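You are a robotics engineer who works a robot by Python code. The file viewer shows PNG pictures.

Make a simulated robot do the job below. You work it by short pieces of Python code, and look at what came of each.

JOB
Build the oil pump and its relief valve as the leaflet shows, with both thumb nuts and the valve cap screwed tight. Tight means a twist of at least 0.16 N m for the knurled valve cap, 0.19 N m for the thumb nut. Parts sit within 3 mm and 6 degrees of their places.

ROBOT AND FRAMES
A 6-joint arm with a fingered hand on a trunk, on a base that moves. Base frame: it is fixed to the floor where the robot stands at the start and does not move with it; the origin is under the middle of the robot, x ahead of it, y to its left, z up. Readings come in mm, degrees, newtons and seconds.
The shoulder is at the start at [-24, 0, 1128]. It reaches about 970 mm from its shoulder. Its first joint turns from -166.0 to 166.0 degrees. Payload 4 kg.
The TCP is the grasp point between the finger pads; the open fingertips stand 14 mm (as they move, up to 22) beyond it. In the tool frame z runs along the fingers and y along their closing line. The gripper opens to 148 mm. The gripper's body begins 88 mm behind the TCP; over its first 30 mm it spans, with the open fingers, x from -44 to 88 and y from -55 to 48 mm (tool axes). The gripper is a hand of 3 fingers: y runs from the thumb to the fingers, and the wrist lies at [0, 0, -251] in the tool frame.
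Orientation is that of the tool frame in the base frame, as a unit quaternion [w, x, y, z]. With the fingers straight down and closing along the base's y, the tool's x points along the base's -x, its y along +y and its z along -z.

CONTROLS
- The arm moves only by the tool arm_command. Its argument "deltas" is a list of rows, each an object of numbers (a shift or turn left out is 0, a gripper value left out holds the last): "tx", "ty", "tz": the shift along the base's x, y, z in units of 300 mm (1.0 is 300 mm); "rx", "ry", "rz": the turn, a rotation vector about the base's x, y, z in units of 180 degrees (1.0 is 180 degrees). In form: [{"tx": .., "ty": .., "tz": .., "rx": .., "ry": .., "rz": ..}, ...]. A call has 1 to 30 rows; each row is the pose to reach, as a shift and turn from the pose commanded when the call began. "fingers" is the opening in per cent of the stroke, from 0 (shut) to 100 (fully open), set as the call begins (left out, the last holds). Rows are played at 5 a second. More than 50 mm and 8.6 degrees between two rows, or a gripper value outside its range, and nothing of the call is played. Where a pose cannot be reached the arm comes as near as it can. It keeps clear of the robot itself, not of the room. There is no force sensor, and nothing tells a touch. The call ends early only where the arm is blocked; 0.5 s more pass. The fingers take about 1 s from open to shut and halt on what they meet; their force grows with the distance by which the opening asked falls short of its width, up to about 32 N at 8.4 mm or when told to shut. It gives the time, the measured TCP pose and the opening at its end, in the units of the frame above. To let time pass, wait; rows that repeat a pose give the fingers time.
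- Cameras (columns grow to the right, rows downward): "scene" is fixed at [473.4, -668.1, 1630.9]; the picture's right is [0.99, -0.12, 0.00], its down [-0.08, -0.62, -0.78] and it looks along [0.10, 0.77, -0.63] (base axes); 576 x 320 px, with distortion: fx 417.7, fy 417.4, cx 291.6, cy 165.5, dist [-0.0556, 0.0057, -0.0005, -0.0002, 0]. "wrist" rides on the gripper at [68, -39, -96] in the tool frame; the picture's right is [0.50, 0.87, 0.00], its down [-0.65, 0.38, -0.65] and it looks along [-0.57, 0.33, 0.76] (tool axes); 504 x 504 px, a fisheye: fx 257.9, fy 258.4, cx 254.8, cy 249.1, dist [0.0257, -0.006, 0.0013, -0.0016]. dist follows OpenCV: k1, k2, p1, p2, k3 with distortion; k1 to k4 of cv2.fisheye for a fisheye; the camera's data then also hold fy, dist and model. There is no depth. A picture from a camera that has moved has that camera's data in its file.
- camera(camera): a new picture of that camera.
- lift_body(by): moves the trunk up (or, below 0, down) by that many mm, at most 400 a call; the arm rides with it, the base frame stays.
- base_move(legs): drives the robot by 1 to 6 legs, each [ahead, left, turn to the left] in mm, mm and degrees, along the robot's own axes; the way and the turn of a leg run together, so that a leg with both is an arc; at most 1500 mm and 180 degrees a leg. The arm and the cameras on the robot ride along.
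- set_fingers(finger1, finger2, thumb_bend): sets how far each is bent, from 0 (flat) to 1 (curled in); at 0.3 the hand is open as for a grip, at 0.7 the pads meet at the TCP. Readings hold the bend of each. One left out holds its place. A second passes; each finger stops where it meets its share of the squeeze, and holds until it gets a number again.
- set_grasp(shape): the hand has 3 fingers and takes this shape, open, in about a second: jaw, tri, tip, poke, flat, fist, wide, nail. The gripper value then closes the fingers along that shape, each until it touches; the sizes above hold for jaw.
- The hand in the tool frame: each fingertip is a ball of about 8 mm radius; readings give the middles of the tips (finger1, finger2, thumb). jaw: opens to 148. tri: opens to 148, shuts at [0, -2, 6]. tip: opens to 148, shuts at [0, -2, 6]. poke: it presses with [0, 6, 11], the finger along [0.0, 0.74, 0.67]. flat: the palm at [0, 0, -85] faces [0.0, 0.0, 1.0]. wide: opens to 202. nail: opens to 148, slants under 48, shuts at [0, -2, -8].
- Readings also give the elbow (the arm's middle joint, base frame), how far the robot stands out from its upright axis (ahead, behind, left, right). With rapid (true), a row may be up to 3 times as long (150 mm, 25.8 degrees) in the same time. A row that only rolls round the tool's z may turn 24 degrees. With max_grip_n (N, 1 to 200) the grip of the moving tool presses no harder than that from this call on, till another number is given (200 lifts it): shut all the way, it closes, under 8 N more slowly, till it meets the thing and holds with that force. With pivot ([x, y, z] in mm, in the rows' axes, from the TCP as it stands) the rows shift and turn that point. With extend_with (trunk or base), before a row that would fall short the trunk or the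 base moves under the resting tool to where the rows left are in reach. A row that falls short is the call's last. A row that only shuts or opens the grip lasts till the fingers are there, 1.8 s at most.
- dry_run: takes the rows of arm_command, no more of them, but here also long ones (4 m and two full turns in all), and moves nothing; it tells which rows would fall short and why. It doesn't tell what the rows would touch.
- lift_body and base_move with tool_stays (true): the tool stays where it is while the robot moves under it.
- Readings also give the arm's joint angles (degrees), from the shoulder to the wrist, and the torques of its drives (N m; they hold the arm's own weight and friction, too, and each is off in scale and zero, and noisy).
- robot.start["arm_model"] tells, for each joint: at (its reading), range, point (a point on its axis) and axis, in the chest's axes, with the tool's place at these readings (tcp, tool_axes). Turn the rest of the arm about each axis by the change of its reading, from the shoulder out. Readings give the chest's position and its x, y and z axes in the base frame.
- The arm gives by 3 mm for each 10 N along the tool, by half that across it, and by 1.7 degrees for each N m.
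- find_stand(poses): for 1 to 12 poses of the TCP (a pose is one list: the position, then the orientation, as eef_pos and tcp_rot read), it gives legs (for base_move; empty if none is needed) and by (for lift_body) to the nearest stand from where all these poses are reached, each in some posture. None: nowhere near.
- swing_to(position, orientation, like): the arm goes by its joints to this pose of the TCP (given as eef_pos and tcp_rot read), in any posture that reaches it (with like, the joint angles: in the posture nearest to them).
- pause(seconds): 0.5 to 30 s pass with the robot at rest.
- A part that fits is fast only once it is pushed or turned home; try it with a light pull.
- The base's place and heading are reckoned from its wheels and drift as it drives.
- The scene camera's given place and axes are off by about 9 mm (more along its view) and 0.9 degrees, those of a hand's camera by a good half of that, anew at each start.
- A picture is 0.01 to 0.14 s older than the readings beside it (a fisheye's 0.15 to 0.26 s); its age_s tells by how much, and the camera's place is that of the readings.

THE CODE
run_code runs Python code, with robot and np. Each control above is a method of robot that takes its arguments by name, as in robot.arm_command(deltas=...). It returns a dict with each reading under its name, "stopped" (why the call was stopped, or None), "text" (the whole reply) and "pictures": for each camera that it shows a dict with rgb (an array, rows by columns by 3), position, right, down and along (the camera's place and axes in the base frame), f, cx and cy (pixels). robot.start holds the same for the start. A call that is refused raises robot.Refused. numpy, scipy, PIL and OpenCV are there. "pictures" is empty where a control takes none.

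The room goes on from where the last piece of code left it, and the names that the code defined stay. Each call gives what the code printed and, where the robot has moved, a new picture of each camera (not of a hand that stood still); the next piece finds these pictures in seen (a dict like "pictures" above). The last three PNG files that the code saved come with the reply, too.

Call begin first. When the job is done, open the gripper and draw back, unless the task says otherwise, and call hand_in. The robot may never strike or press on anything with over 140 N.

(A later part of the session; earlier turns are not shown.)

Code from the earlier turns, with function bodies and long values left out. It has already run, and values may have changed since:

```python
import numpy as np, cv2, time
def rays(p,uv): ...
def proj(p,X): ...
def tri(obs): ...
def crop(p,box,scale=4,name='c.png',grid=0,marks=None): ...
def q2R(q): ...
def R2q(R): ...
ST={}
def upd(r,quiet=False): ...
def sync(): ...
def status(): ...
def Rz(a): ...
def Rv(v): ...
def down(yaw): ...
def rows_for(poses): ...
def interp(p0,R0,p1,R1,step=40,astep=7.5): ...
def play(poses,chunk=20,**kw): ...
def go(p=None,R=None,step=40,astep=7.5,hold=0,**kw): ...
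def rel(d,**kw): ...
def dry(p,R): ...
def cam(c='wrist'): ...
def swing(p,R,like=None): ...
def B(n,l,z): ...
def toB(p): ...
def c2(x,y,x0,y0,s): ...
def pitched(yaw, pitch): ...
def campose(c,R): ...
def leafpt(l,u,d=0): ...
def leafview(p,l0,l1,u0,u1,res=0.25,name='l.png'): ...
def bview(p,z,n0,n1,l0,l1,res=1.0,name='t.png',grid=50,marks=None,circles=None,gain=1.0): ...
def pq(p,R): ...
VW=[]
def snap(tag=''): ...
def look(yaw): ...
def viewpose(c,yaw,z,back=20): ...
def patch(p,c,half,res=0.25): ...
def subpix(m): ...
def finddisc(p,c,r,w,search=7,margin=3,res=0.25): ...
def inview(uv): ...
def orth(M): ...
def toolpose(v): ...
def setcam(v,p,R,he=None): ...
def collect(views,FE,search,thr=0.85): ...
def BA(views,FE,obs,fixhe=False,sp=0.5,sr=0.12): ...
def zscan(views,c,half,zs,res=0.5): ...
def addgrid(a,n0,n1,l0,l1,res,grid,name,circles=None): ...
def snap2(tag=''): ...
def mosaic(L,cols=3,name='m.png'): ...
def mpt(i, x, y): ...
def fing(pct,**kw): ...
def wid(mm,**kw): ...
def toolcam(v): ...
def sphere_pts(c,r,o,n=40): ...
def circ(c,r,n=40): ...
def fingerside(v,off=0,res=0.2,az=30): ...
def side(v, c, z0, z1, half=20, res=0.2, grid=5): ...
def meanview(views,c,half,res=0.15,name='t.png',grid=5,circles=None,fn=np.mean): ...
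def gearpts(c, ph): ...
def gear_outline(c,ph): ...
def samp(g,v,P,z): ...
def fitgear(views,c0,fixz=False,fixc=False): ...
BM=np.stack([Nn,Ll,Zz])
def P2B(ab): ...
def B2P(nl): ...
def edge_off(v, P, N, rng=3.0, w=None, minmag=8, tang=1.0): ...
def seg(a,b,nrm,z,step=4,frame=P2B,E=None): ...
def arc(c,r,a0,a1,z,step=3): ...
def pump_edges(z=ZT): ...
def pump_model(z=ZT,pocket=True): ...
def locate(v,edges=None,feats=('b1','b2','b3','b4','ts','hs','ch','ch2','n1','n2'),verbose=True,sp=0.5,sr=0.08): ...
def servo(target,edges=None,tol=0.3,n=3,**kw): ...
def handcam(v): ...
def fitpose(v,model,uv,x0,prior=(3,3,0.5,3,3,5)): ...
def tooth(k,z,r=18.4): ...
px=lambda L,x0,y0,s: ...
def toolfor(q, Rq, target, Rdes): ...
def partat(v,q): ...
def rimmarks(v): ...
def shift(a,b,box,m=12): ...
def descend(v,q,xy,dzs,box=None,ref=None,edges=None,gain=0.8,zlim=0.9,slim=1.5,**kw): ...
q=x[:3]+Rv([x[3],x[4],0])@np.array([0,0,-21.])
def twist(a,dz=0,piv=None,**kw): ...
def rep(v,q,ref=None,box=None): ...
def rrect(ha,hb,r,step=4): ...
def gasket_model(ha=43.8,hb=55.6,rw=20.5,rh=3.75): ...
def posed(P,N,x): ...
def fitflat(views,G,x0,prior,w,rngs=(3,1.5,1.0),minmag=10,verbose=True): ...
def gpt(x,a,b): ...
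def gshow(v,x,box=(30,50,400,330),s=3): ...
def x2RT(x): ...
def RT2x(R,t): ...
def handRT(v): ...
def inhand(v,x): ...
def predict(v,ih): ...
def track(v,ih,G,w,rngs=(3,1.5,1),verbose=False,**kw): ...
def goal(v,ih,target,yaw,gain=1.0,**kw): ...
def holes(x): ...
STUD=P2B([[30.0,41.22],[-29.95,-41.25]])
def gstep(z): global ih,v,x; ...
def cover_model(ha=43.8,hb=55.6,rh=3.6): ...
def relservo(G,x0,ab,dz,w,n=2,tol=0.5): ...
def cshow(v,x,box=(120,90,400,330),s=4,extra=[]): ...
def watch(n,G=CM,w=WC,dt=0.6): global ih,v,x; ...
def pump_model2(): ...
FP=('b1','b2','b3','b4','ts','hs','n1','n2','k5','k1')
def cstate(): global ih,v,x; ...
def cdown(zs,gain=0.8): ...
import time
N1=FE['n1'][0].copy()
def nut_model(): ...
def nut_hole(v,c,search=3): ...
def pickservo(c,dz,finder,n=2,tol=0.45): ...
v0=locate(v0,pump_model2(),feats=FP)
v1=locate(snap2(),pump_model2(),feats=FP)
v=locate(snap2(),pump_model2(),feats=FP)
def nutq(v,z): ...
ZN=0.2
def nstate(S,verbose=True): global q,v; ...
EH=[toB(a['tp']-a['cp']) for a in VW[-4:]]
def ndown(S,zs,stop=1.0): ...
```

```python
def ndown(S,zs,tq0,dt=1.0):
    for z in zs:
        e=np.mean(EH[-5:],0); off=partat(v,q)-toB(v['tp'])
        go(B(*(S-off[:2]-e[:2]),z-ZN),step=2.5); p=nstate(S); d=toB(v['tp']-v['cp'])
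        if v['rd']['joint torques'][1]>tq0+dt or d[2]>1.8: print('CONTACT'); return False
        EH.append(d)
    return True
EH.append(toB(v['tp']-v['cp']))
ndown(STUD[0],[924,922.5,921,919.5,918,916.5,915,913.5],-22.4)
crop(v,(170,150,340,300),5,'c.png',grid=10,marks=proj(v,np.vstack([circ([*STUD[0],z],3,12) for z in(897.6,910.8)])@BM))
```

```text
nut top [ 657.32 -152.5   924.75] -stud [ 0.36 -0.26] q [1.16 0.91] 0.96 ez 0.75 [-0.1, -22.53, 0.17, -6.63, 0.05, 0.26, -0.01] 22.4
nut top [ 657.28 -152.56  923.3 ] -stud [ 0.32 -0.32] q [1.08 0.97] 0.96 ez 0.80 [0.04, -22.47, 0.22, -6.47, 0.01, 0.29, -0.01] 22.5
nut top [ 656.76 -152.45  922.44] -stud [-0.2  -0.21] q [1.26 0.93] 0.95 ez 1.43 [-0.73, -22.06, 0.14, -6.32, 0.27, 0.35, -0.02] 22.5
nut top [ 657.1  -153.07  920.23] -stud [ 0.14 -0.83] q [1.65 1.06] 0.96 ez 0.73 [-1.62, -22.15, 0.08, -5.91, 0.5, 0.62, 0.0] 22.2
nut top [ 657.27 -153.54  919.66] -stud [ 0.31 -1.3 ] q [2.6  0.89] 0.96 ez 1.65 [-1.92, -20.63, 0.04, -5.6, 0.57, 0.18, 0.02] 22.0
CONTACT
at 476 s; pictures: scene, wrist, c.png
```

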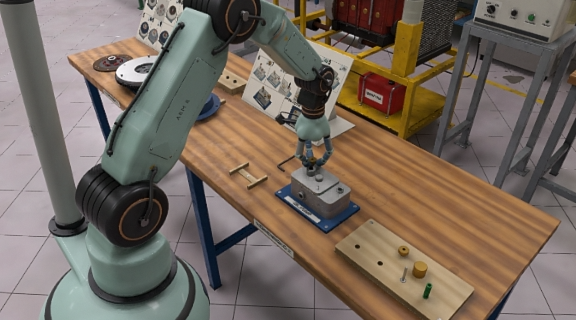

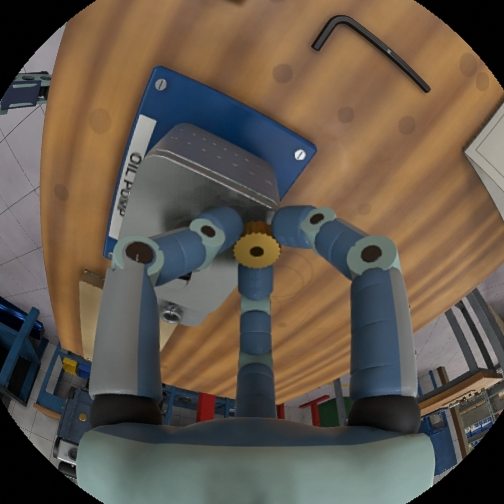

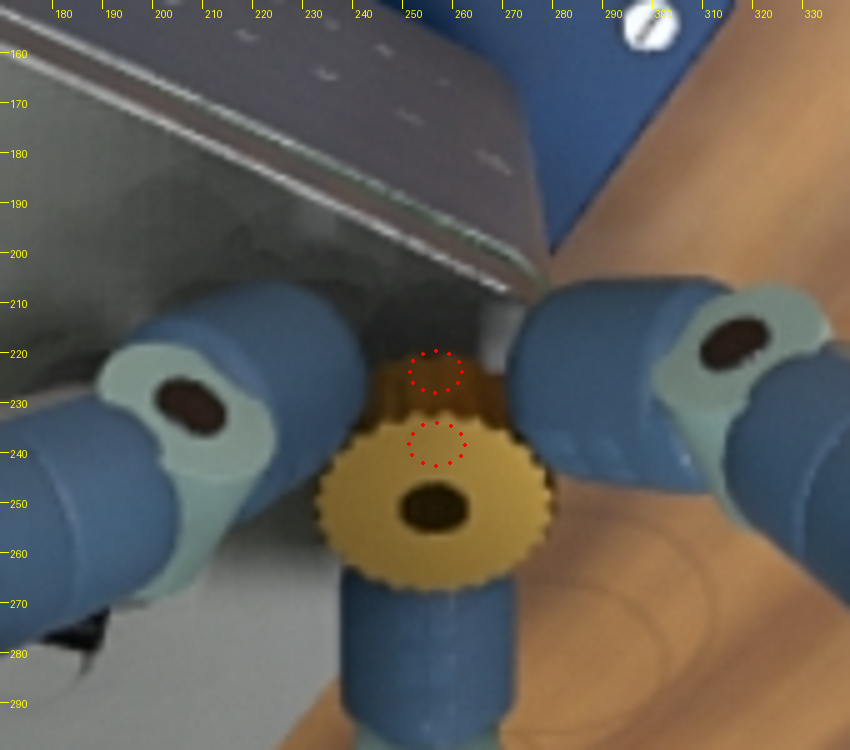

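```python
e=np.mean(EH[-8:-2],0); print(e,toB(ST['cp']))
off=Rz(-59)@np.array([1.15,0.95,0])
go(B(*(STUD[0]-off[:2]-e[:2]),918.3)); nstate(STUD[0])
piv=B(*(STUD[0]-e[:2]),0)
for i in range(4):
    piv[2]=ST['cp'][2]; twist(-10,0,piv,astep=5); nstate(STUD[0])
crop(v,(170,150,340,300),5,'c.png',grid=10)
```

```text
[ 0.47 -0.02  0.64] [ 654.63 -151.    917.8 ]
nut top [ 657.32 -153.63  919.68] -stud [ 0.36 -1.39] q [2.27 0.97] 0.96 ez 1.18 [-0.83, -20.6, 0.1, -5.48, 0.34, 0.34, -0.03] 22.1
nut top [ 657.25 -153.72  919.34] -stud [ 0.29 -1.48] q [1.87 1.18] 0.95 ez 0.83 [0.15, -20.75, 0.18, -5.65, 0.0, 0.21, 0.0] 22.7
nut top [ 657.28 -153.42  919.59] -stud [ 0.32 -1.18] q [1.48 1.37] 0.97 ez 1.09 [-0.03, -21.27, 0.13, -5.83, 0.05, 0.62, -0.01] 22.8
nut top [ 656.99 -153.59  919.25] -stud [ 0.03 -1.35] q [1.87 1.32] 0.96 ez 0.75 [-0.29, -22.24, 0.14, -6.14, 0.21, 0.47, -0.04] 22.8
nut top [ 656.92 -153.78  918.78] -stud [-0.04 -1.54] q [2.03 1.36] 0.97 ez 0.28 [-0.75, -20.99, 0.17, -5.93, 0.28, 0.2, -0.01] 22.9
at 483 s; pictures: scene, wrist, c.png
```

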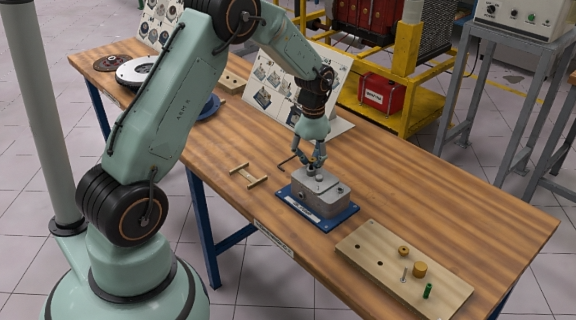

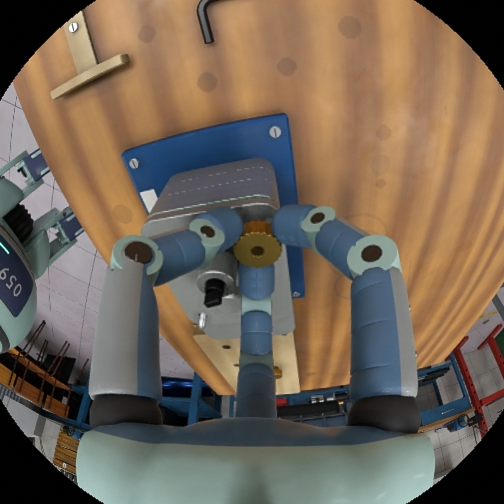

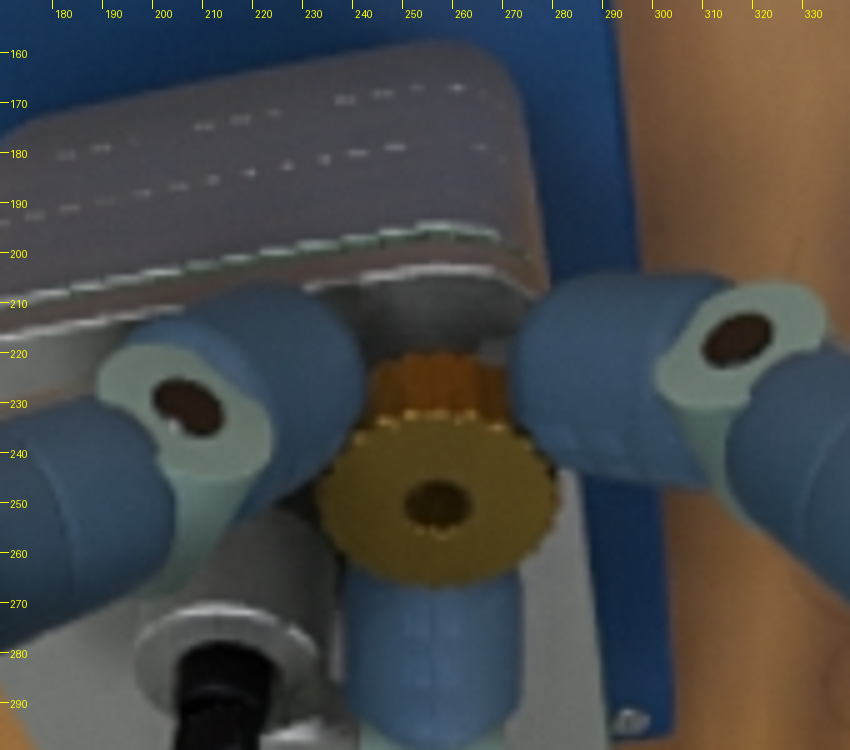

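```python
def nutz(v,S,z0):
    qq,uv,s=finddisc(v,[*S,z0],3.2,[-1,-1,0],4,2.5,0.15)
    o=toB(v['position']); d=rays(v,uv)[0]@BM.T; t=((np.array(S)-o[:2])@d[:2])/(d[:2]@d[:2]); X=o+t*d
    return X[2],np.linalg.norm(X[:2]-S),s
def tq(n=3):
    T=[]
    for i in range(n): r=upd(robot.pause(seconds=0.5)); T.append(r['joint torques'])
    return np.mean(T,0)
EO=np.array([0.45,0.0,0.3])
def stroke(S,z,y0,y1,w=20,wo=33,push=1.0,sub=2,tmax=0.26):
    global v
    c=np.r_[S,z+0.7]-EO
    go(B(*c),look(y0),astep=14 if False else 8)
    v=locate(snap2(),pump_model2(),feats=FP,verbose=False); z0,lat,s=nutz(v,S,z); t0=v['rd']['joint torques']
    d=toB(v['tp']-v['cp']); EO[:]=0.7*EO+0.3*d
    wid(w); out=[]
    for k in range(1,sub+1):
        go(B(c[0],c[1],c[2]-push),look(y0+(y1-y0)*k/sub),astep=6); T=tq(1); out.append(T[6])
        if abs(T[6])>tmax: break
    v=locate(snap2(),pump_model2(),feats=FP,verbose=False); z1,_,_=nutz(v,S,z); T=v['rd']['joint torques']
    print('z %.2f -> %.2f (lat %.2f)'%(z0,z1,lat),'J7',out,T[6],'dJ1 %.1f dJ2 %.1f'%(T[0]-t0[0],T[1]-t0[1]),'grip',v['rd']['grip_width'],v['rd']['fingertips'])
    ve=v; wid(wo); return z1,T[6],ve
print([round(nutz(a,STUD[0],920.5)[0],2) for a in VW[-6:]])
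wid(33); v=locate(snap2(),pump_model2(),feats=FP); z=nutz(v,STUD[0],920.5); print(z); z=z[0]; va=v
for i in range(3):
    z,t,ve=stroke(STUD[0],z,-58,-100)
    if abs(t)>0.1: break
mosaic([crop(a,(190,190,320,300),5,None,grid=10) for a in (va,ve)],2)
```

```text
[np.float64(921.07), np.float64(921.22), np.float64(920.99), np.float64(920.96), np.float64(920.76), np.float64(920.48)]
  loc: tcp [ 656.15 -151.21  917.65] -cmd [ 0.42 -0.28 -0.65] -read [ 0.   -0.34 -0.32] rot-cmd [-0.01  0.15 -0.04] n 13 ['b1', 'b3', 'k1'] rms 0.91
(np.float64(920.2487490435765), np.float64(0.37355783695662254), np.float32(0.9758935))
z 920.86 -> 920.43 (lat 0.18) J7 [np.float64(-0.03), np.float64(0.02)] 0.03 dJ1 -1.2 dJ2 -1.5 grip 23.4 [[15.7, 8.8, 4.9], [-16.1, 8.7, 4.9], [-0.2, -16.5, 4.5]]
z 920.86 -> 920.41 (lat 0.21) J7 [np.float64(0.0), np.float64(-0.01)] 0.06 dJ1 -0.2 dJ2 -0.1 grip 22.4 [[14.8, 7.6, 5.1], [-16.3, 9.2, 4.8], [1.0, -18.0, 4.6]]
z 920.85 -> 920.21 (lat 0.16) J7 [np.float64(0.0), np.float64(-0.02)] 0.02 dJ1 0.1 dJ2 -0.2 grip 23.7 [[15.1, 9.4, 5.1], [-15.5, 9.0, 4.4], [-0.2, -18.7, 4.3]]
at 511 s; pictures: scene, wrist, m.png
```

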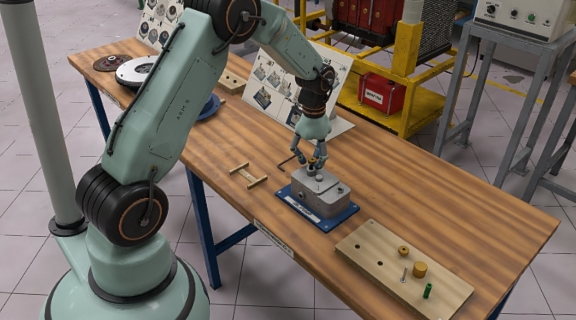

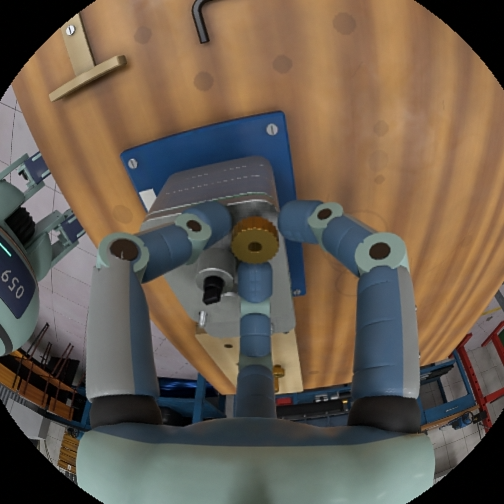

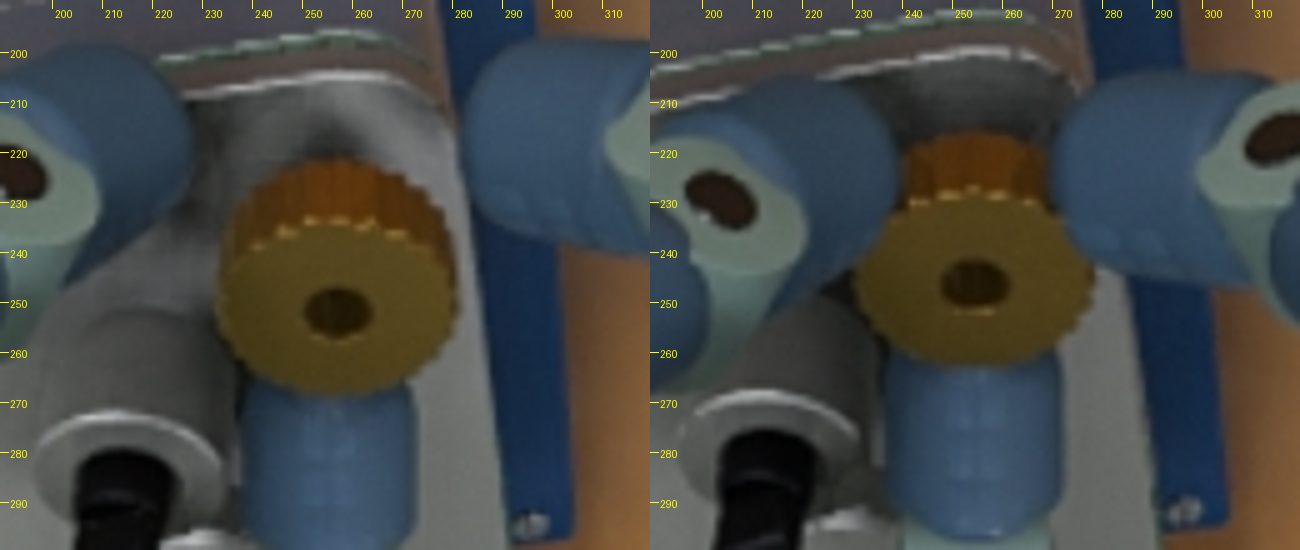

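```python
upd(robot.pause(seconds=0.5)); status()
for i in range(6):
    z,t,ve=stroke(STUD[0],z,-58,-100,push=1.5)
    if abs(t)>0.1: break
mosaic([crop(a,(190,190,320,300),5,None,grid=10) for a in (va,ve)],2)
```

```text
t 511.6 pos [624.3 254.9 920.5] cmd [623.79 254.9  919.82] rot err [-0.08 -0.08 -0.08] grip 32.5 tri bend [0.61, 0.61, 0.61]
  joints [-6.9, 31.3, 0.0, 98.0, -1.5, 43.2, 48.2] torq [0.15, -22.29, 0.13, -6.4, 0.0, 0.25, -0.01] tips [[21.2, 12.1, 6.1], [-21.4, 12.1, 5.7], [-0.2, -23.9, 5.6]]
z 920.12 -> 920.00 (lat 0.39) J7 [np.float64(-0.02), np.float64(-0.02)] 0.01 dJ1 -0.4 dJ2 1.4 grip 23.5 [[15.3, 9.4, 4.2], [-15.2, 9.5, 5.3], [-0.5, -16.7, 5.0]]
z 920.59 -> 919.72 (lat 0.42) J7 [np.float64(-0.01), np.float64(-0.02)] 0.02 dJ1 -0.5 dJ2 -0.2 grip 23.8 [[15.6, 8.2, 5.5], [-15.4, 8.1, 4.3], [0.2, -17.0, 4.7]]
z 920.29 -> 919.73 (lat 0.31) J7 [np.float64(-0.03), np.float64(0.02)] 0.01 dJ1 -0.6 dJ2 -0.1 grip 22.7 [[14.9, 8.9, 4.8], [-16.1, 8.6, 4.7], [-0.2, -17.2, 5.4]]
z 920.14 -> 919.65 (lat 0.44) J7 [np.float64(-0.03), np.float64(-0.02)] -0.01 dJ1 0.1 dJ2 0.3 grip 25.6 [[14.3, 9.0, 3.2], [-15.2, 8.9, 3.9], [-0.4, -17.6, 3.1]]
z 920.11 -> 919.50 (lat 0.14) J7 [np.float64(-0.02), np.float64(0.01)] 0.02 dJ1 -0.2 dJ2 0.2 grip 24.0 [[14.9, 7.2, 4.7], [-15.8, 9.3, 5.0], [-0.6, -17.7, 4.1]]
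z 920.26 -> 919.45 (lat 0.31) J7 [np.float64(0.0), np.float64(-0.01)] 0.0 dJ1 -0.8 dJ2 0.5 grip 23.1 [[15.0, 9.4, 4.8], [-15.7, 8.9, 4.9], [0.5, -17.1, 4.7]]
at 563 s; pictures: scene, wrist, m.png
```

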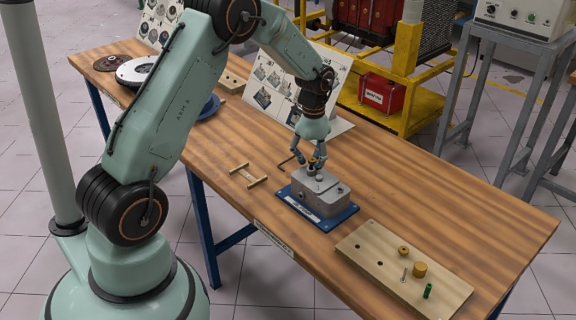

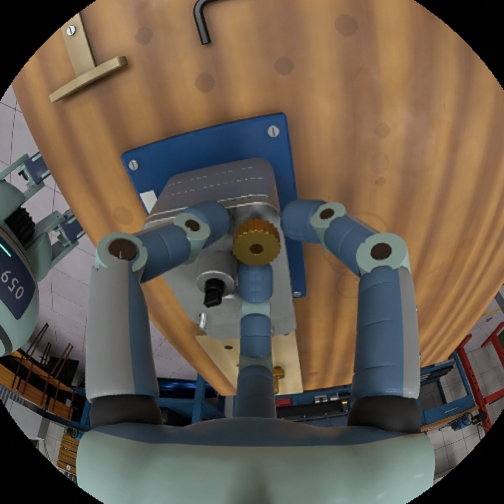

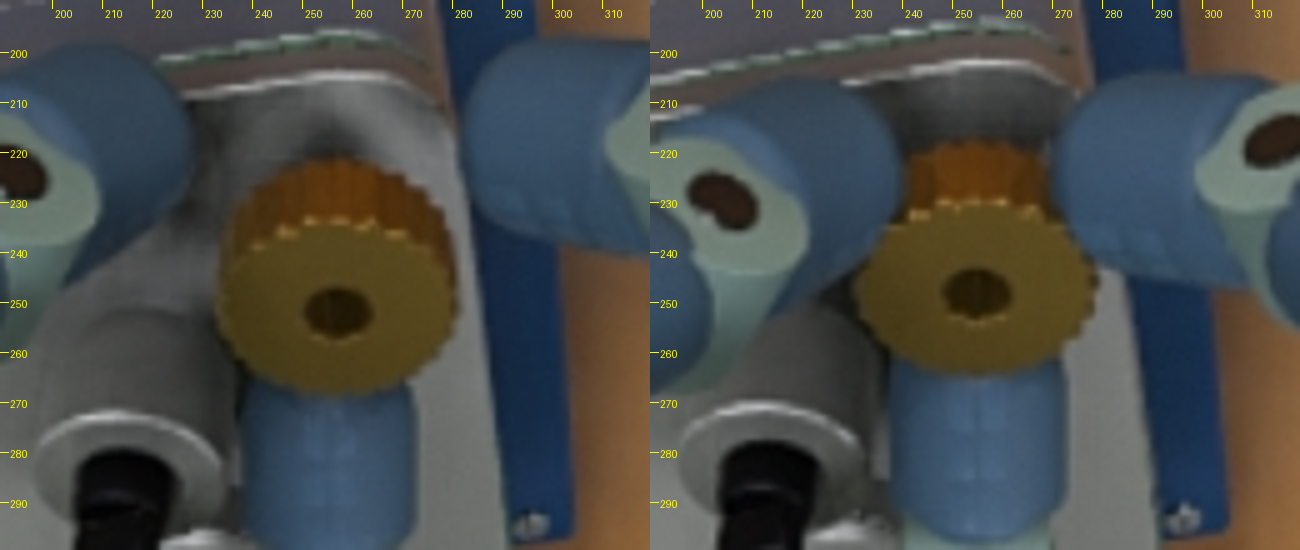

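```python
def stroke(S,z,y0,y1,w=20,wo=33,push=0.8,sub=1,tmax=0.26):
    global v
    c=np.r_[S,z+0.7]-EO
    go(B(*c),look(y0),astep=8)
    v=locate(snap2(),pump_model2(),feats=FP,verbose=False); z0,lat,s=nutz(v,S,z); t0=v['rd']['joint torques']
    d=toB(v['tp']-v['cp']); EO[:]=0.7*EO+0.3*d
    wid(w); out=[]
    for k in range(1,sub+1):
        go(B(c[0],c[1],c[2]-push),look(y0+(y1-y0)*k/sub),astep=6); out.append(float(tq(1)[6]))
        if abs(out[-1])>tmax: break
    v=locate(snap2(),pump_model2(),feats=FP,verbose=False); z1,_,_=nutz(v,S,z); T=v['rd']['joint torques']
    print('z %.2f -> %.2f'%(z0,z1),'J7',out,T[6],'dJ1 %.1f dJ2 %.1f'%(T[0]-t0[0],T[1]-t0[1]),'grip',v['rd']['grip_width'])
    ve=v; wid(wo)
    if abs(z1-z)>1.5: z1=z
    return z1,(T[6]+out[-1])/2,ve
t0=time.time()
for i in range(16):
    z,t,ve=stroke(STUD[0],z,-58,-100)
    if abs(t)>0.09: break
print(time.time()-t0)
crop(ve,(190,190,320,300),5,'c.png',grid=10)
```

```text
z 920.23 -> 919.25 J7 [-0.03] -0.01 dJ1 0.7 dJ2 0.3 grip 22.3
z 919.84 -> 919.20 J7 [0.0] 0.0 dJ1 -0.2 dJ2 0.6 grip 25.5
z 919.82 -> 919.07 J7 [-0.01] -0.01 dJ1 -0.4 dJ2 -0.1 grip 23.2
z 919.59 -> 918.95 J7 [0.0] -0.02 dJ1 -0.9 dJ2 0.2 grip 25.3
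z 919.57 -> 919.31 J7 [-0.02] 0.02 dJ1 -0.4 dJ2 -0.5 grip 22.8
z 919.56 -> 918.72 J7 [0.0] 0.01 dJ1 -0.3 dJ2 -0.2 grip 24.4
z 919.59 -> 918.86 J7 [-0.02] 0.03 dJ1 -1.4 dJ2 -0.1 grip 24.5
z 918.90 -> 918.19 J7 [-0.03] 0.01 dJ1 -0.1 dJ2 -1.7 grip 24.1
z 918.66 -> 918.14 J7 [-0.02] -0.01 dJ1 -0.1 dJ2 -0.3 grip 24.3
z 919.01 -> 918.59 J7 [-0.03] 0.01 dJ1 -0.3 dJ2 -0.7 grip 24.4
z 918.86 -> 918.12 J7 [0.01] 0.01 dJ1 -1.2 dJ2 0.1 grip 24.3
z 918.75 -> 917.96 J7 [0.02] 0.02 dJ1 -1.1 dJ2 0.4 grip 22.4
z 918.71 -> 917.92 J7 [-0.01] 0.0 dJ1 -0.1 dJ2 -0.5 grip 23.6
z 918.35 -> 917.76 J7 [-0.02] 0.01 dJ1 -0.1 dJ2 -0.3 grip 24.7
z 918.36 -> 917.81 J7 [0.02] 0.02 dJ1 -1.5 dJ2 -1.5 grip 24.4
z 918.34 -> 917.70 J7 [0.0] 0.02 dJ1 0.7 dJ2 -0.0 grip 25.3
211.49153399467468
at 681 s; pictures: scene, wrist, c.png
```

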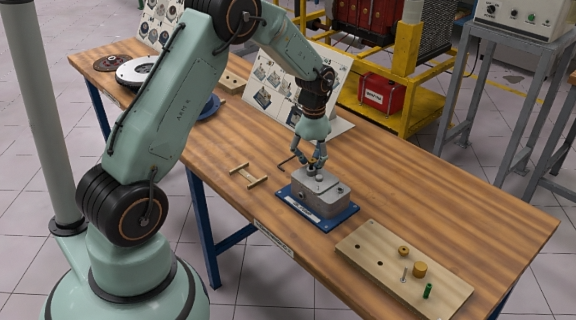

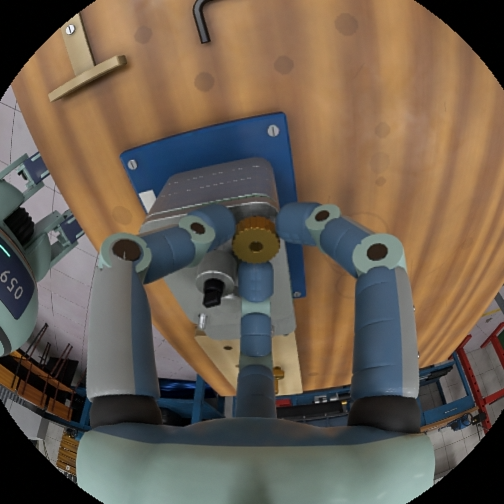

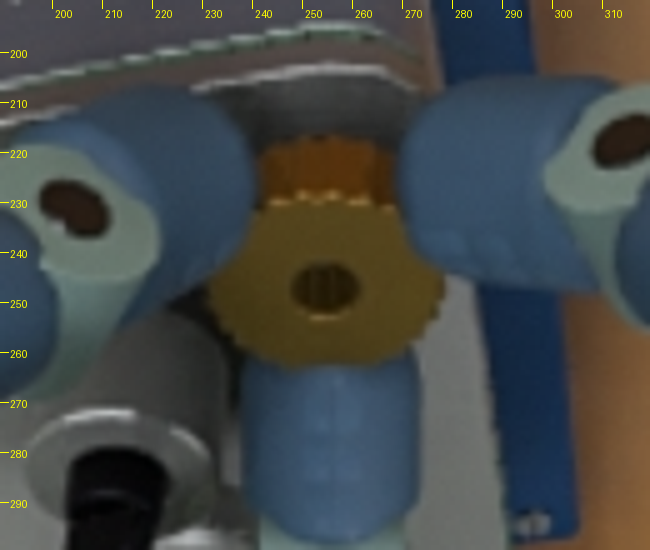

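```python
for i in range(18):
    z,t,ve=stroke(STUD[0],z,-58,-100)
    if abs(t)>0.09: break
crop(ve,(190,190,320,300),5,'c.png',grid=10)
```

```text
z 918.29 -> 917.50 J7 [-0.03] 0.0 dJ1 0.1 dJ2 0.2 grip 23.8
z 918.06 -> 917.41 J7 [-0.01] 0.0 dJ1 -0.0 dJ2 -2.3 grip 22.4
z 917.80 -> 917.31 J7 [0.03] -0.02 dJ1 -1.4 dJ2 0.0 grip 24.2
z 917.85 -> 917.40 J7 [-0.01] 0.03 dJ1 -1.6 dJ2 0.1 grip 23.9
z 917.85 -> 917.21 J7 [0.01] 0.0 dJ1 -1.0 dJ2 0.5 grip 24.7
z 917.48 -> 916.86 J7 [-0.05] 0.01 dJ1 0.3 dJ2 -0.3 grip 24.4
z 917.49 -> 916.80 J7 [-0.03] 0.02 dJ1 -0.1 dJ2 -0.1 grip 24.0
z 917.36 -> 916.92 J7 [0.01] 0.0 dJ1 -1.1 dJ2 0.3 grip 23.4
z 917.02 -> 917.03 J7 [-0.03] 0.02 dJ1 0.1 dJ2 -0.1 grip 24.1
z 916.97 -> 916.61 J7 [0.04] 0.03 dJ1 -0.1 dJ2 9.9 grip 21.8
z 917.22 -> 916.80 J7 [-0.01] 0.0 dJ1 -0.2 dJ2 0.1 grip 21.1
z 917.08 -> 916.28 J7 [0.04] 0.06 dJ1 -0.5 dJ2 -1.6 grip 22.0
z 916.76 -> 916.75 J7 [0.08] 0.09 dJ1 0.0 dJ2 0.3 grip 24.8
z 916.72 -> 916.87 J7 [0.16] 0.14 dJ1 1.6 dJ2 -0.5 grip 23.9
at 784 s; pictures: scene, wrist, c.png
```

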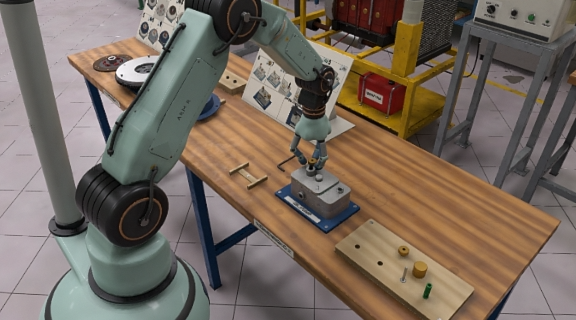

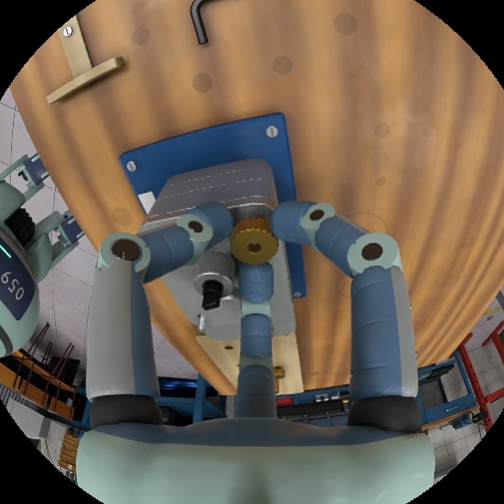

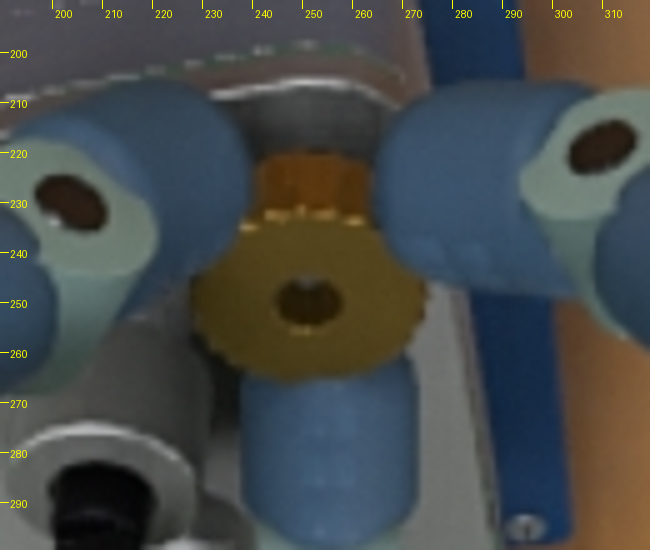

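```python
def tighten(S,z,y0,y1,w=19,wo=34,push=0.3,sub=4,tmax=0.28,zfun=None,dz=0.7):
    global v
    c=np.r_[S,z+dz]-EO
    go(B(*c),look(y0),astep=8)
    v=locate(snap2(),pump_model2(),feats=FP,verbose=False); va=v; t0=tq(3)
    d=toB(v['tp']-v['cp']); EO[:]=0.7*EO+0.3*d
    wid(w); robot.pause(seconds=0.5); V=[snap2()]; best=0
    print('open J7 %.3f'%t0[6],'closed',V[0]['rd']['joint torques'],V[0]['rd']['grip_width'],V[0]['rd']['fingertips'])
    for k in range(1,sub+1):
        go(B(c[0],c[1],c[2]-push),look(y0+(y1-y0)*k/sub),astep=3); T=tq(3)-t0; a=snap2(); V.append(a); best=max(best,T[6])
        print('  step',k,'J7 %.3f'%T[6],'dJ1 %.1f dJ2 %.1f'%(T[0],T[1]),a['rd']['grip_width'],a['rd']['fingertips'])
        if T[6]>tmax or abs(T[1])>6: break
    wid(wo); v=locate(snap2(),pump_model2(),feats=FP,verbose=False)
    return best,[va]+V+[v]
z=916.5
t,V=tighten(STUD[0],z,-58,-100)
mosaic([crop(a,(205,200,305,290),4,None) for a in V],4)
```

```text
open J7 -0.013 closed [-0.13, -24.17, 0.18, -7.67, 0.12, -0.13, 0.02] 24.7 [[14.9, 8.3, 4.7], [-15.1, 8.9, 3.6], [0.0, -17.9, 5.6]]
  step 1 J7 0.173 dJ1 0.4 dJ2 -0.2 24.8 [[14.7, 8.1, 3.7], [-15.7, 7.5, 3.9], [0.0, -16.5, 4.9]]
  step 2 J7 0.210 dJ1 0.1 dJ2 -1.6 24.8 [[14.7, 8.1, 3.7], [-14.9, 8.4, 4.0], [0.0, -16.5, 4.9]]
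  step 3 J7 0.233 dJ1 0.0 dJ2 -0.1 24.8 [[15.3, 8.0, 4.3], [-14.9, 8.4, 4.0], [0.0, -16.5, 4.9]]
  step 4 J7 0.230 dJ1 0.3 dJ2 0.8 24.7 [[8.0, 13.6, 3.1], [-16.3, 8.6, 4.3], [-0.2, -18.7, 5.2]]
at 804 s; pictures: scene, wrist, m.png
```

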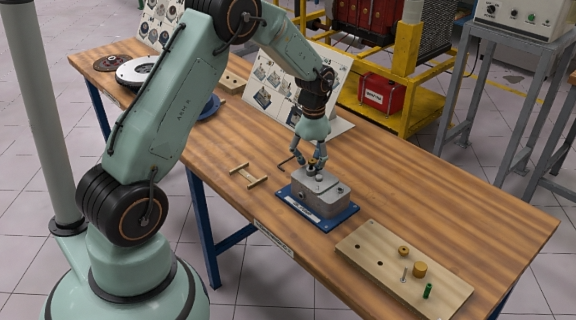

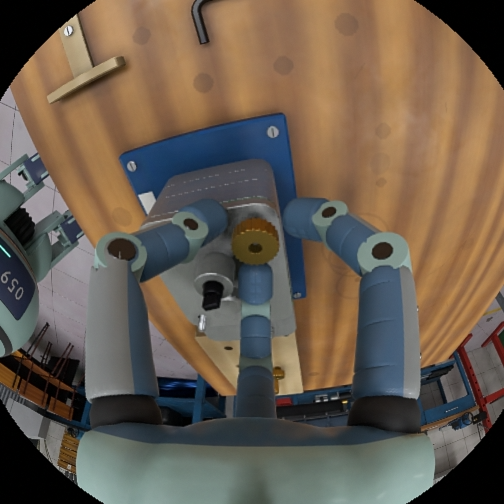

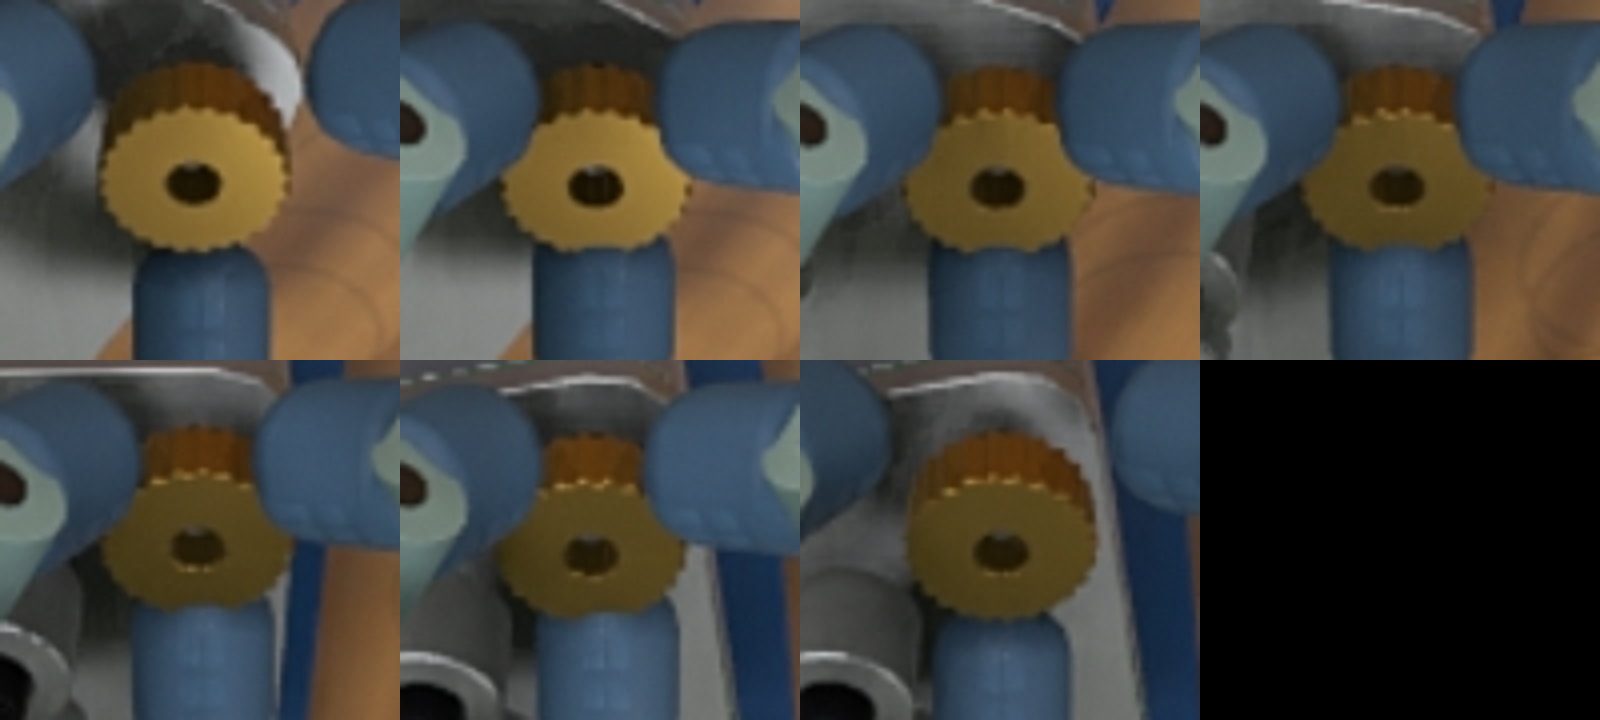

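```python
t,V=tighten(STUD[0],z,-58,-98,dz=-1.0,push=0,sub=5,tmax=0.285)
mosaic([crop(a,(205,200,305,290),4,None) for a in V],4)
```

```text
open J7 -0.027 closed [-0.1, -23.95, 0.3, -7.1, 0.08, 0.17, 0.01] 24.0 [[15.0, 8.1, 4.7], [-14.7, 9.9, 5.3], [0.7, -16.7, 4.7]]
  step 1 J7 0.187 dJ1 0.4 dJ2 -3.7 23.0 [[14.9, 8.4, 5.4], [-15.3, 8.8, 5.3], [-0.1, -17.1, 5.7]]
  step 2 J7 0.033 dJ1 -0.8 dJ2 -2.5 23.1 [[13.6, 10.0, 5.4], [-16.5, 6.3, 5.4], [-0.3, -17.3, 4.7]]
  step 3 J7 -0.057 dJ1 -1.7 dJ2 -2.4 22.7 [[16.8, 8.2, 4.8], [-14.9, 9.0, 5.0], [-0.3, -17.3, 4.7]]
  step 4 J7 0.107 dJ1 -1.0 dJ2 -2.0 23.0 [[15.0, 7.3, 4.7], [-15.3, 9.4, 5.3], [-0.3, -17.3, 4.7]]
  step 5 J7 0.193 dJ1 1.5 dJ2 0.4 23.7 [[13.7, 7.0, 3.9], [-15.2, 10.5, 5.1], [-0.3, -17.3, 4.7]]
at 828 s; pictures: scene, wrist, m.png
```

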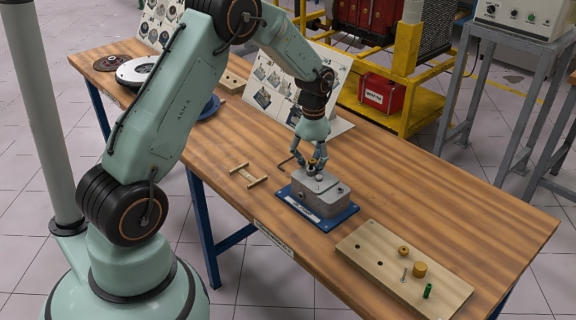

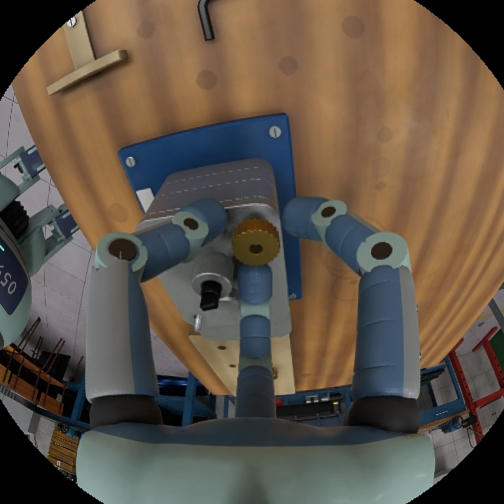

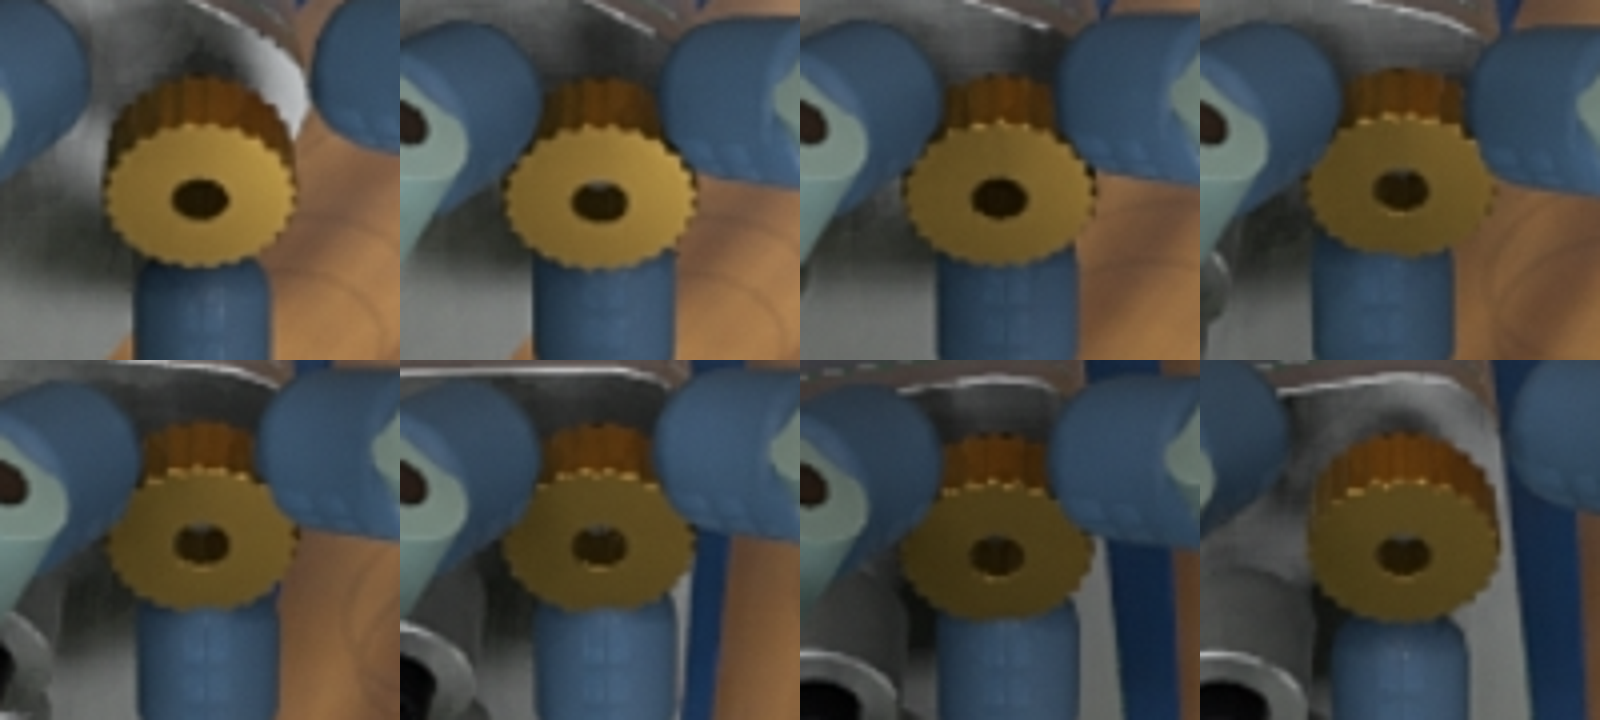

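```python
def knurl(v,S,z,Ns=(24,),r0=11.3,r1=12.6,finder=True):
    c=np.array([*S,z])
    if finder: c,_=nut_hole(v,c,4)
    Rh,_=handRT(v); yaw=np.degrees(np.arctan2(Rh[1,0],Rh[0,0]))
    th=np.arange(0,360,1.0); rr=np.linspace(r0,r1,6); img=v['rgb'].astype(float); g=img[...,0]+img[...,1]-1.5*img[...,2]
    P=np.stack([c[0]+np.outer(np.cos(np.radians(th)),rr),c[1]+np.outer(np.sin(np.radians(th)),rr)],-1).reshape(-1,2)
    s=samp(g,v,P,z).reshape(360,6).mean(1)
    from scipy.ndimage import gaussian_filter1d as gf
    s=s-gf(s,8,mode='wrap'); s=s/np.sqrt(gf(s*s,15,mode='wrap')+1)
    out=[]
    for N in Ns:
        F=np.mean(s*np.exp(1j*N*np.radians(th))); out.append((N,round(abs(F),2),round(np.degrees(np.angle(F))/N%(360/N),1)))
    return yaw,out
print(knurl(V[0],STUD[0],916.5,range(18,31)))
for a in VW[-24:]:
    y,o=knurl(a,STUD[0],916.5,(22,24)); print(round(y,1),o,a['rd']['grip_width'],a['rd']['joint torques'][6])
```

```text
(np.float64(-57.90589200832752), [(18, np.float64(0.05), np.float64(6.8)), (19, np.float64(0.06), np.float64(6.8)), (20, np.float64(0.03), np.float64(16.4)), (21, np.float64(0.14), np.float64(3.1)), (22, np.float64(0.12), np.float64(7.9)), (23, np.float64(0.07), np.float64(14.6)), (24, np.float64(0.59), np.float64(9.4)), (25, np.float64(0.04), np.float64(11.5)), (26, np.float64(0.11), np.float64(2.5)), (27, np.float64(0.07), np.float64(7.1)), (28, np.float64(0.06), np.float64(11.3)), (29, np.float64(0.02), np.float64(2.6)), (30, np.float64(0.04), np.float64(4.9))])
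-99.7 [(22, np.float64(0.09), np.float64(15.0)), (24, np.float64(0.03), np.float64(1.8))] 21.8 0.03
-58.1 [(22, np.float64(0.11), np.float64(8.8)), (24, np.float64(0.56), np.float64(10.8))] 33.8 0.04
-99.7 [(22, np.float64(0.08), np.float64(3.3)), (24, np.float64(0.13), np.float64(4.5))] 21.1 0.0
-58.2 [(22, np.float64(0.06), np.float64(0.8)), (24, np.float64(0.58), np.float64(4.2))] 31.6 0.03
-99.9 [(22, np.float64(0.05), np.float64(12.8)), (24, np.float64(0.29), np.float64(11.8))] 22.0 0.06
-57.9 [(22, np.float64(0.09), np.float64(9.6)), (24, np.float64(0.59), np.float64(11.4))] 33.5 0.02
-99.5 [(22, np.float64(0.05), np.float64(7.7)), (24, np.float64(0.21), np.float64(9.3))] 24.8 0.09
-58.0 [(22, np.float64(0.09), np.float64(5.9)), (24, np.float64(0.6), np.float64(8.5))] 33.2 0.03
-100.0 [(22, np.float64(0.05), np.float64(4.7)), (24, np.float64(0.21), np.float64(6.5))] 23.9 0.14
-57.9 [(22, np.float64(0.08), np.float64(4.8)), (24, np.float64(0.58), np.float64(7.4))] 33.0 0.03
-57.9 [(22, np.float64(0.01), np.float64(10.9)), (24, np.float64(0.32), np.float64(7.5))] 24.7 0.02
-68.2 [(22, np.float64(0.05), np.float64(13.6)), (24, np.float64(0.25), np.float64(14.9))] 24.8 0.2
-78.7 [(22, np.float64(0.05), np.float64(3.7)), (24, np.float64(0.22), np.float64(5.3))] 24.8 0.21
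-88.8 [(22, np.float64(0.07), np.float64(11.6)), (24, np.float64(0.18), np.float64(12.1))] 24.8 0.24
-99.5 [(22, np.float64(0.11), np.float64(7.5)), (24, np.float64(0.21), np.float64(8.8))] 24.7 0.19
-99.9 [(22, np.float64(0.16), np.float64(8.2)), (24, np.float64(0.36), np.float64(9.2))] 34.3 -0.01
-57.9 [(22, np.float64(0.12), np.float64(7.9)), (24, np.float64(0.59), np.float64(9.4))] 34.3 0.03
-57.9 [(22, np.float64(0.04), np.float64(8.0)), (24, np.float64(0.56), np.float64(9.4))] 24.0 0.01
-65.6 [(22, np.float64(0.08), np.float64(5.7)), (24, np.float64(0.45), np.float64(8.6))] 23.0 0.18
-74.1 [(22, np.float64(0.09), np.float64(8.5)), (24, np.float64(0.27), np.float64(9.3))] 23.1 -0.09
-81.8 [(22, np.float64(0.06), np.float64(10.1)), (24, np.float64(0.33), np.float64(9.8))] 22.7 -0.06
-89.4 [(22, np.float64(0.09), np.float64(9.3)), (24, np.float64(0.27), np.float64(8.6))] 23.0 0.13
-97.5 [(22, np.float64(0.1), np.float64(6.6)), (24, np.float64(0.23), np.float64(8.5))] 23.7 0.19
-97.8 [(22, np.float64(0.19), np.float64(8.6)), (24, np.float64(0.34), np.float64(9.1))] 33.7 0.01
at 828 s; pictures: none, as the robot has not moved
```

```python
def tighten(S,z,y0,y1,w=19,wo=34,push=0.3,sub=4,tmax=0.28,dz=0.7):
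    global v
    c=np.r_[S,z+dz]-EO
    go(B(*c),look(y0),astep=8)
    v=locate(snap2(),pump_model2(),feats=FP,verbose=False); va=v; t0=tq(3)
    d=toB(v['tp']-v['cp']); EO[:]=0.7*EO+0.3*d
    wid(w); robot.pause(seconds=0.5); V=[snap2()]; best=0; ph=lambda a: '%.1f(%.2f)'%knurl(a,S,z)[1][0][:0:-1]
    print('open J7 %.3f'%t0[6],'phase',ph(va),'closed',V[0]['rd']['joint torques'],V[0]['rd']['grip_width'])
    for k in range(1,sub+1):
        r=go(B(c[0],c[1],c[2]-push),look(y0+(y1-y0)*k/sub),astep=3); j=r['joint torques'][6]; T=tq(2)-t0; a=snap2(); V.append(a); best=max(best,T[6])
        print('  step',k,'J7 %.2f %.3f'%(j,T[6]),'phase',ph(a),'dJ1 %.1f dJ2 %.1f'%(T[0],T[1]),a['rd']['grip_width'],a['rd']['fingertips'])
        if T[6]>tmax or abs(T[1])>8: break
    wid(wo); v=locate(snap2(),pump_model2(),feats=FP,verbose=False); print('  end phase',ph(v))
    return best,[va]+V+[v]
t,V=tighten(STUD[0],z,-58,-98,w=17,dz=0.5,push=0.5,sub=5,tmax=0.285)
```

```text
open J7 -0.003 phase 9.0(0.59) closed [0.02, -25.87, 0.18, -8.22, 0.05, 0.03, 0.02] 21.5
  step 1 J7 0.07 0.128 phase 8.2(0.42) dJ1 0.2 dJ2 -3.7 21.5 [[15.1, 6.7, 4.7], [-15.3, 9.1, 5.2], [-0.5, -16.3, 5.1]]
  step 2 J7 0.21 0.168 phase 8.1(0.31) dJ1 2.0 dJ2 -3.2 20.8 [[14.5, 6.7, 5.6], [-18.7, 6.3, 5.3], [-0.3, -14.9, 4.9]]
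  step 3 J7 0.05 0.058 phase 8.4(0.32) dJ1 0.3 dJ2 -2.2 21.4 [[14.3, 10.8, 5.6], [-15.1, 10.7, 4.8], [0.8, -15.4, 4.6]]
  step 4 J7 0.05 0.053 phase 8.8(0.24) dJ1 -0.5 dJ2 -2.0 20.7 [[14.9, 7.6, 5.0], [-13.9, 10.0, 4.7], [0.7, -17.3, 4.8]]
  step 5 J7 0.13 0.088 phase 8.0(0.23) dJ1 1.1 dJ2 0.2 22.2 [[14.1, 6.6, 4.7], [-14.6, 10.2, 5.4], [0.7, -17.3, 4.8]]
  end phase 8.7(0.36)
at 850 s; pictures: scene, wrist
```

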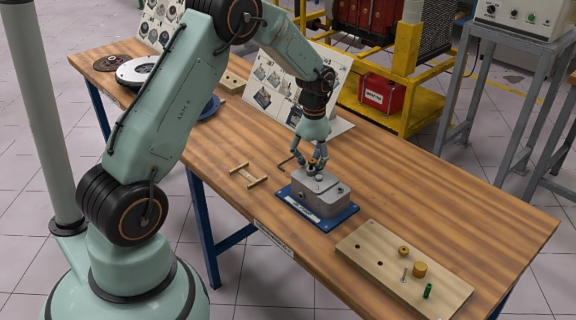

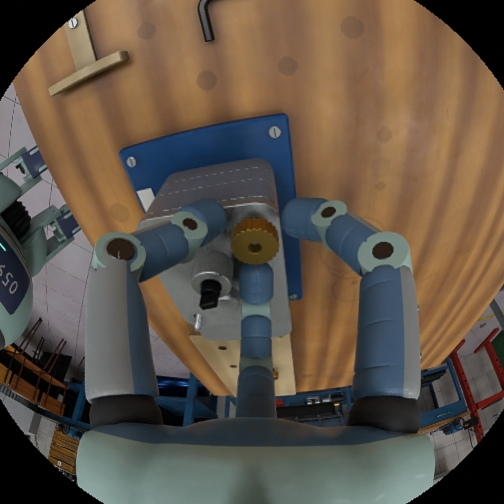

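```python
t,V=tighten(STUD[0],z,-58,-98,w=19,dz=2.0,push=0.8,sub=4,tmax=0.285)
mosaic([crop(a,(205,200,305,290),3,None) for a in V],7)
```

```text
open J7 -0.003 phase 8.5(0.56) closed [-0.65, -23.39, 0.13, -6.87, 0.22, 0.27, 0.02] 24.9
  step 1 J7 0.06 0.083 phase 7.6(0.21) dJ1 0.2 dJ2 0.2 24.8 [[14.2, 7.2, 3.7], [-14.9, 10.6, 4.3], [0.6, -16.5, 3.2]]
  step 2 J7 0.09 -0.162 phase 6.5(0.06) dJ1 -3.2 dJ2 0.3 17.9 [[-2.4, 13.0, -2.2], [-14.0, 4.5, 5.1], [0.2, -18.7, 6.0]]
  step 3 J7 -0.05 -0.032 phase 9.2(0.16) dJ1 -5.6 dJ2 5.8 18.1 [[-1.9, 14.0, -1.1], [-14.8, 7.0, 6.3], [0.2, -19.0, 7.5]]
  step 4 J7 -0.05 -0.027 phase 9.0(0.22) dJ1 -5.5 dJ2 5.9 18.4 [[-1.1, 14.6, -1.4], [-14.3, 7.7, 6.2], [0.2, -19.0, 7.5]]
  end phase 6.5(0.36)
at 868 s; pictures: scene, wrist
```

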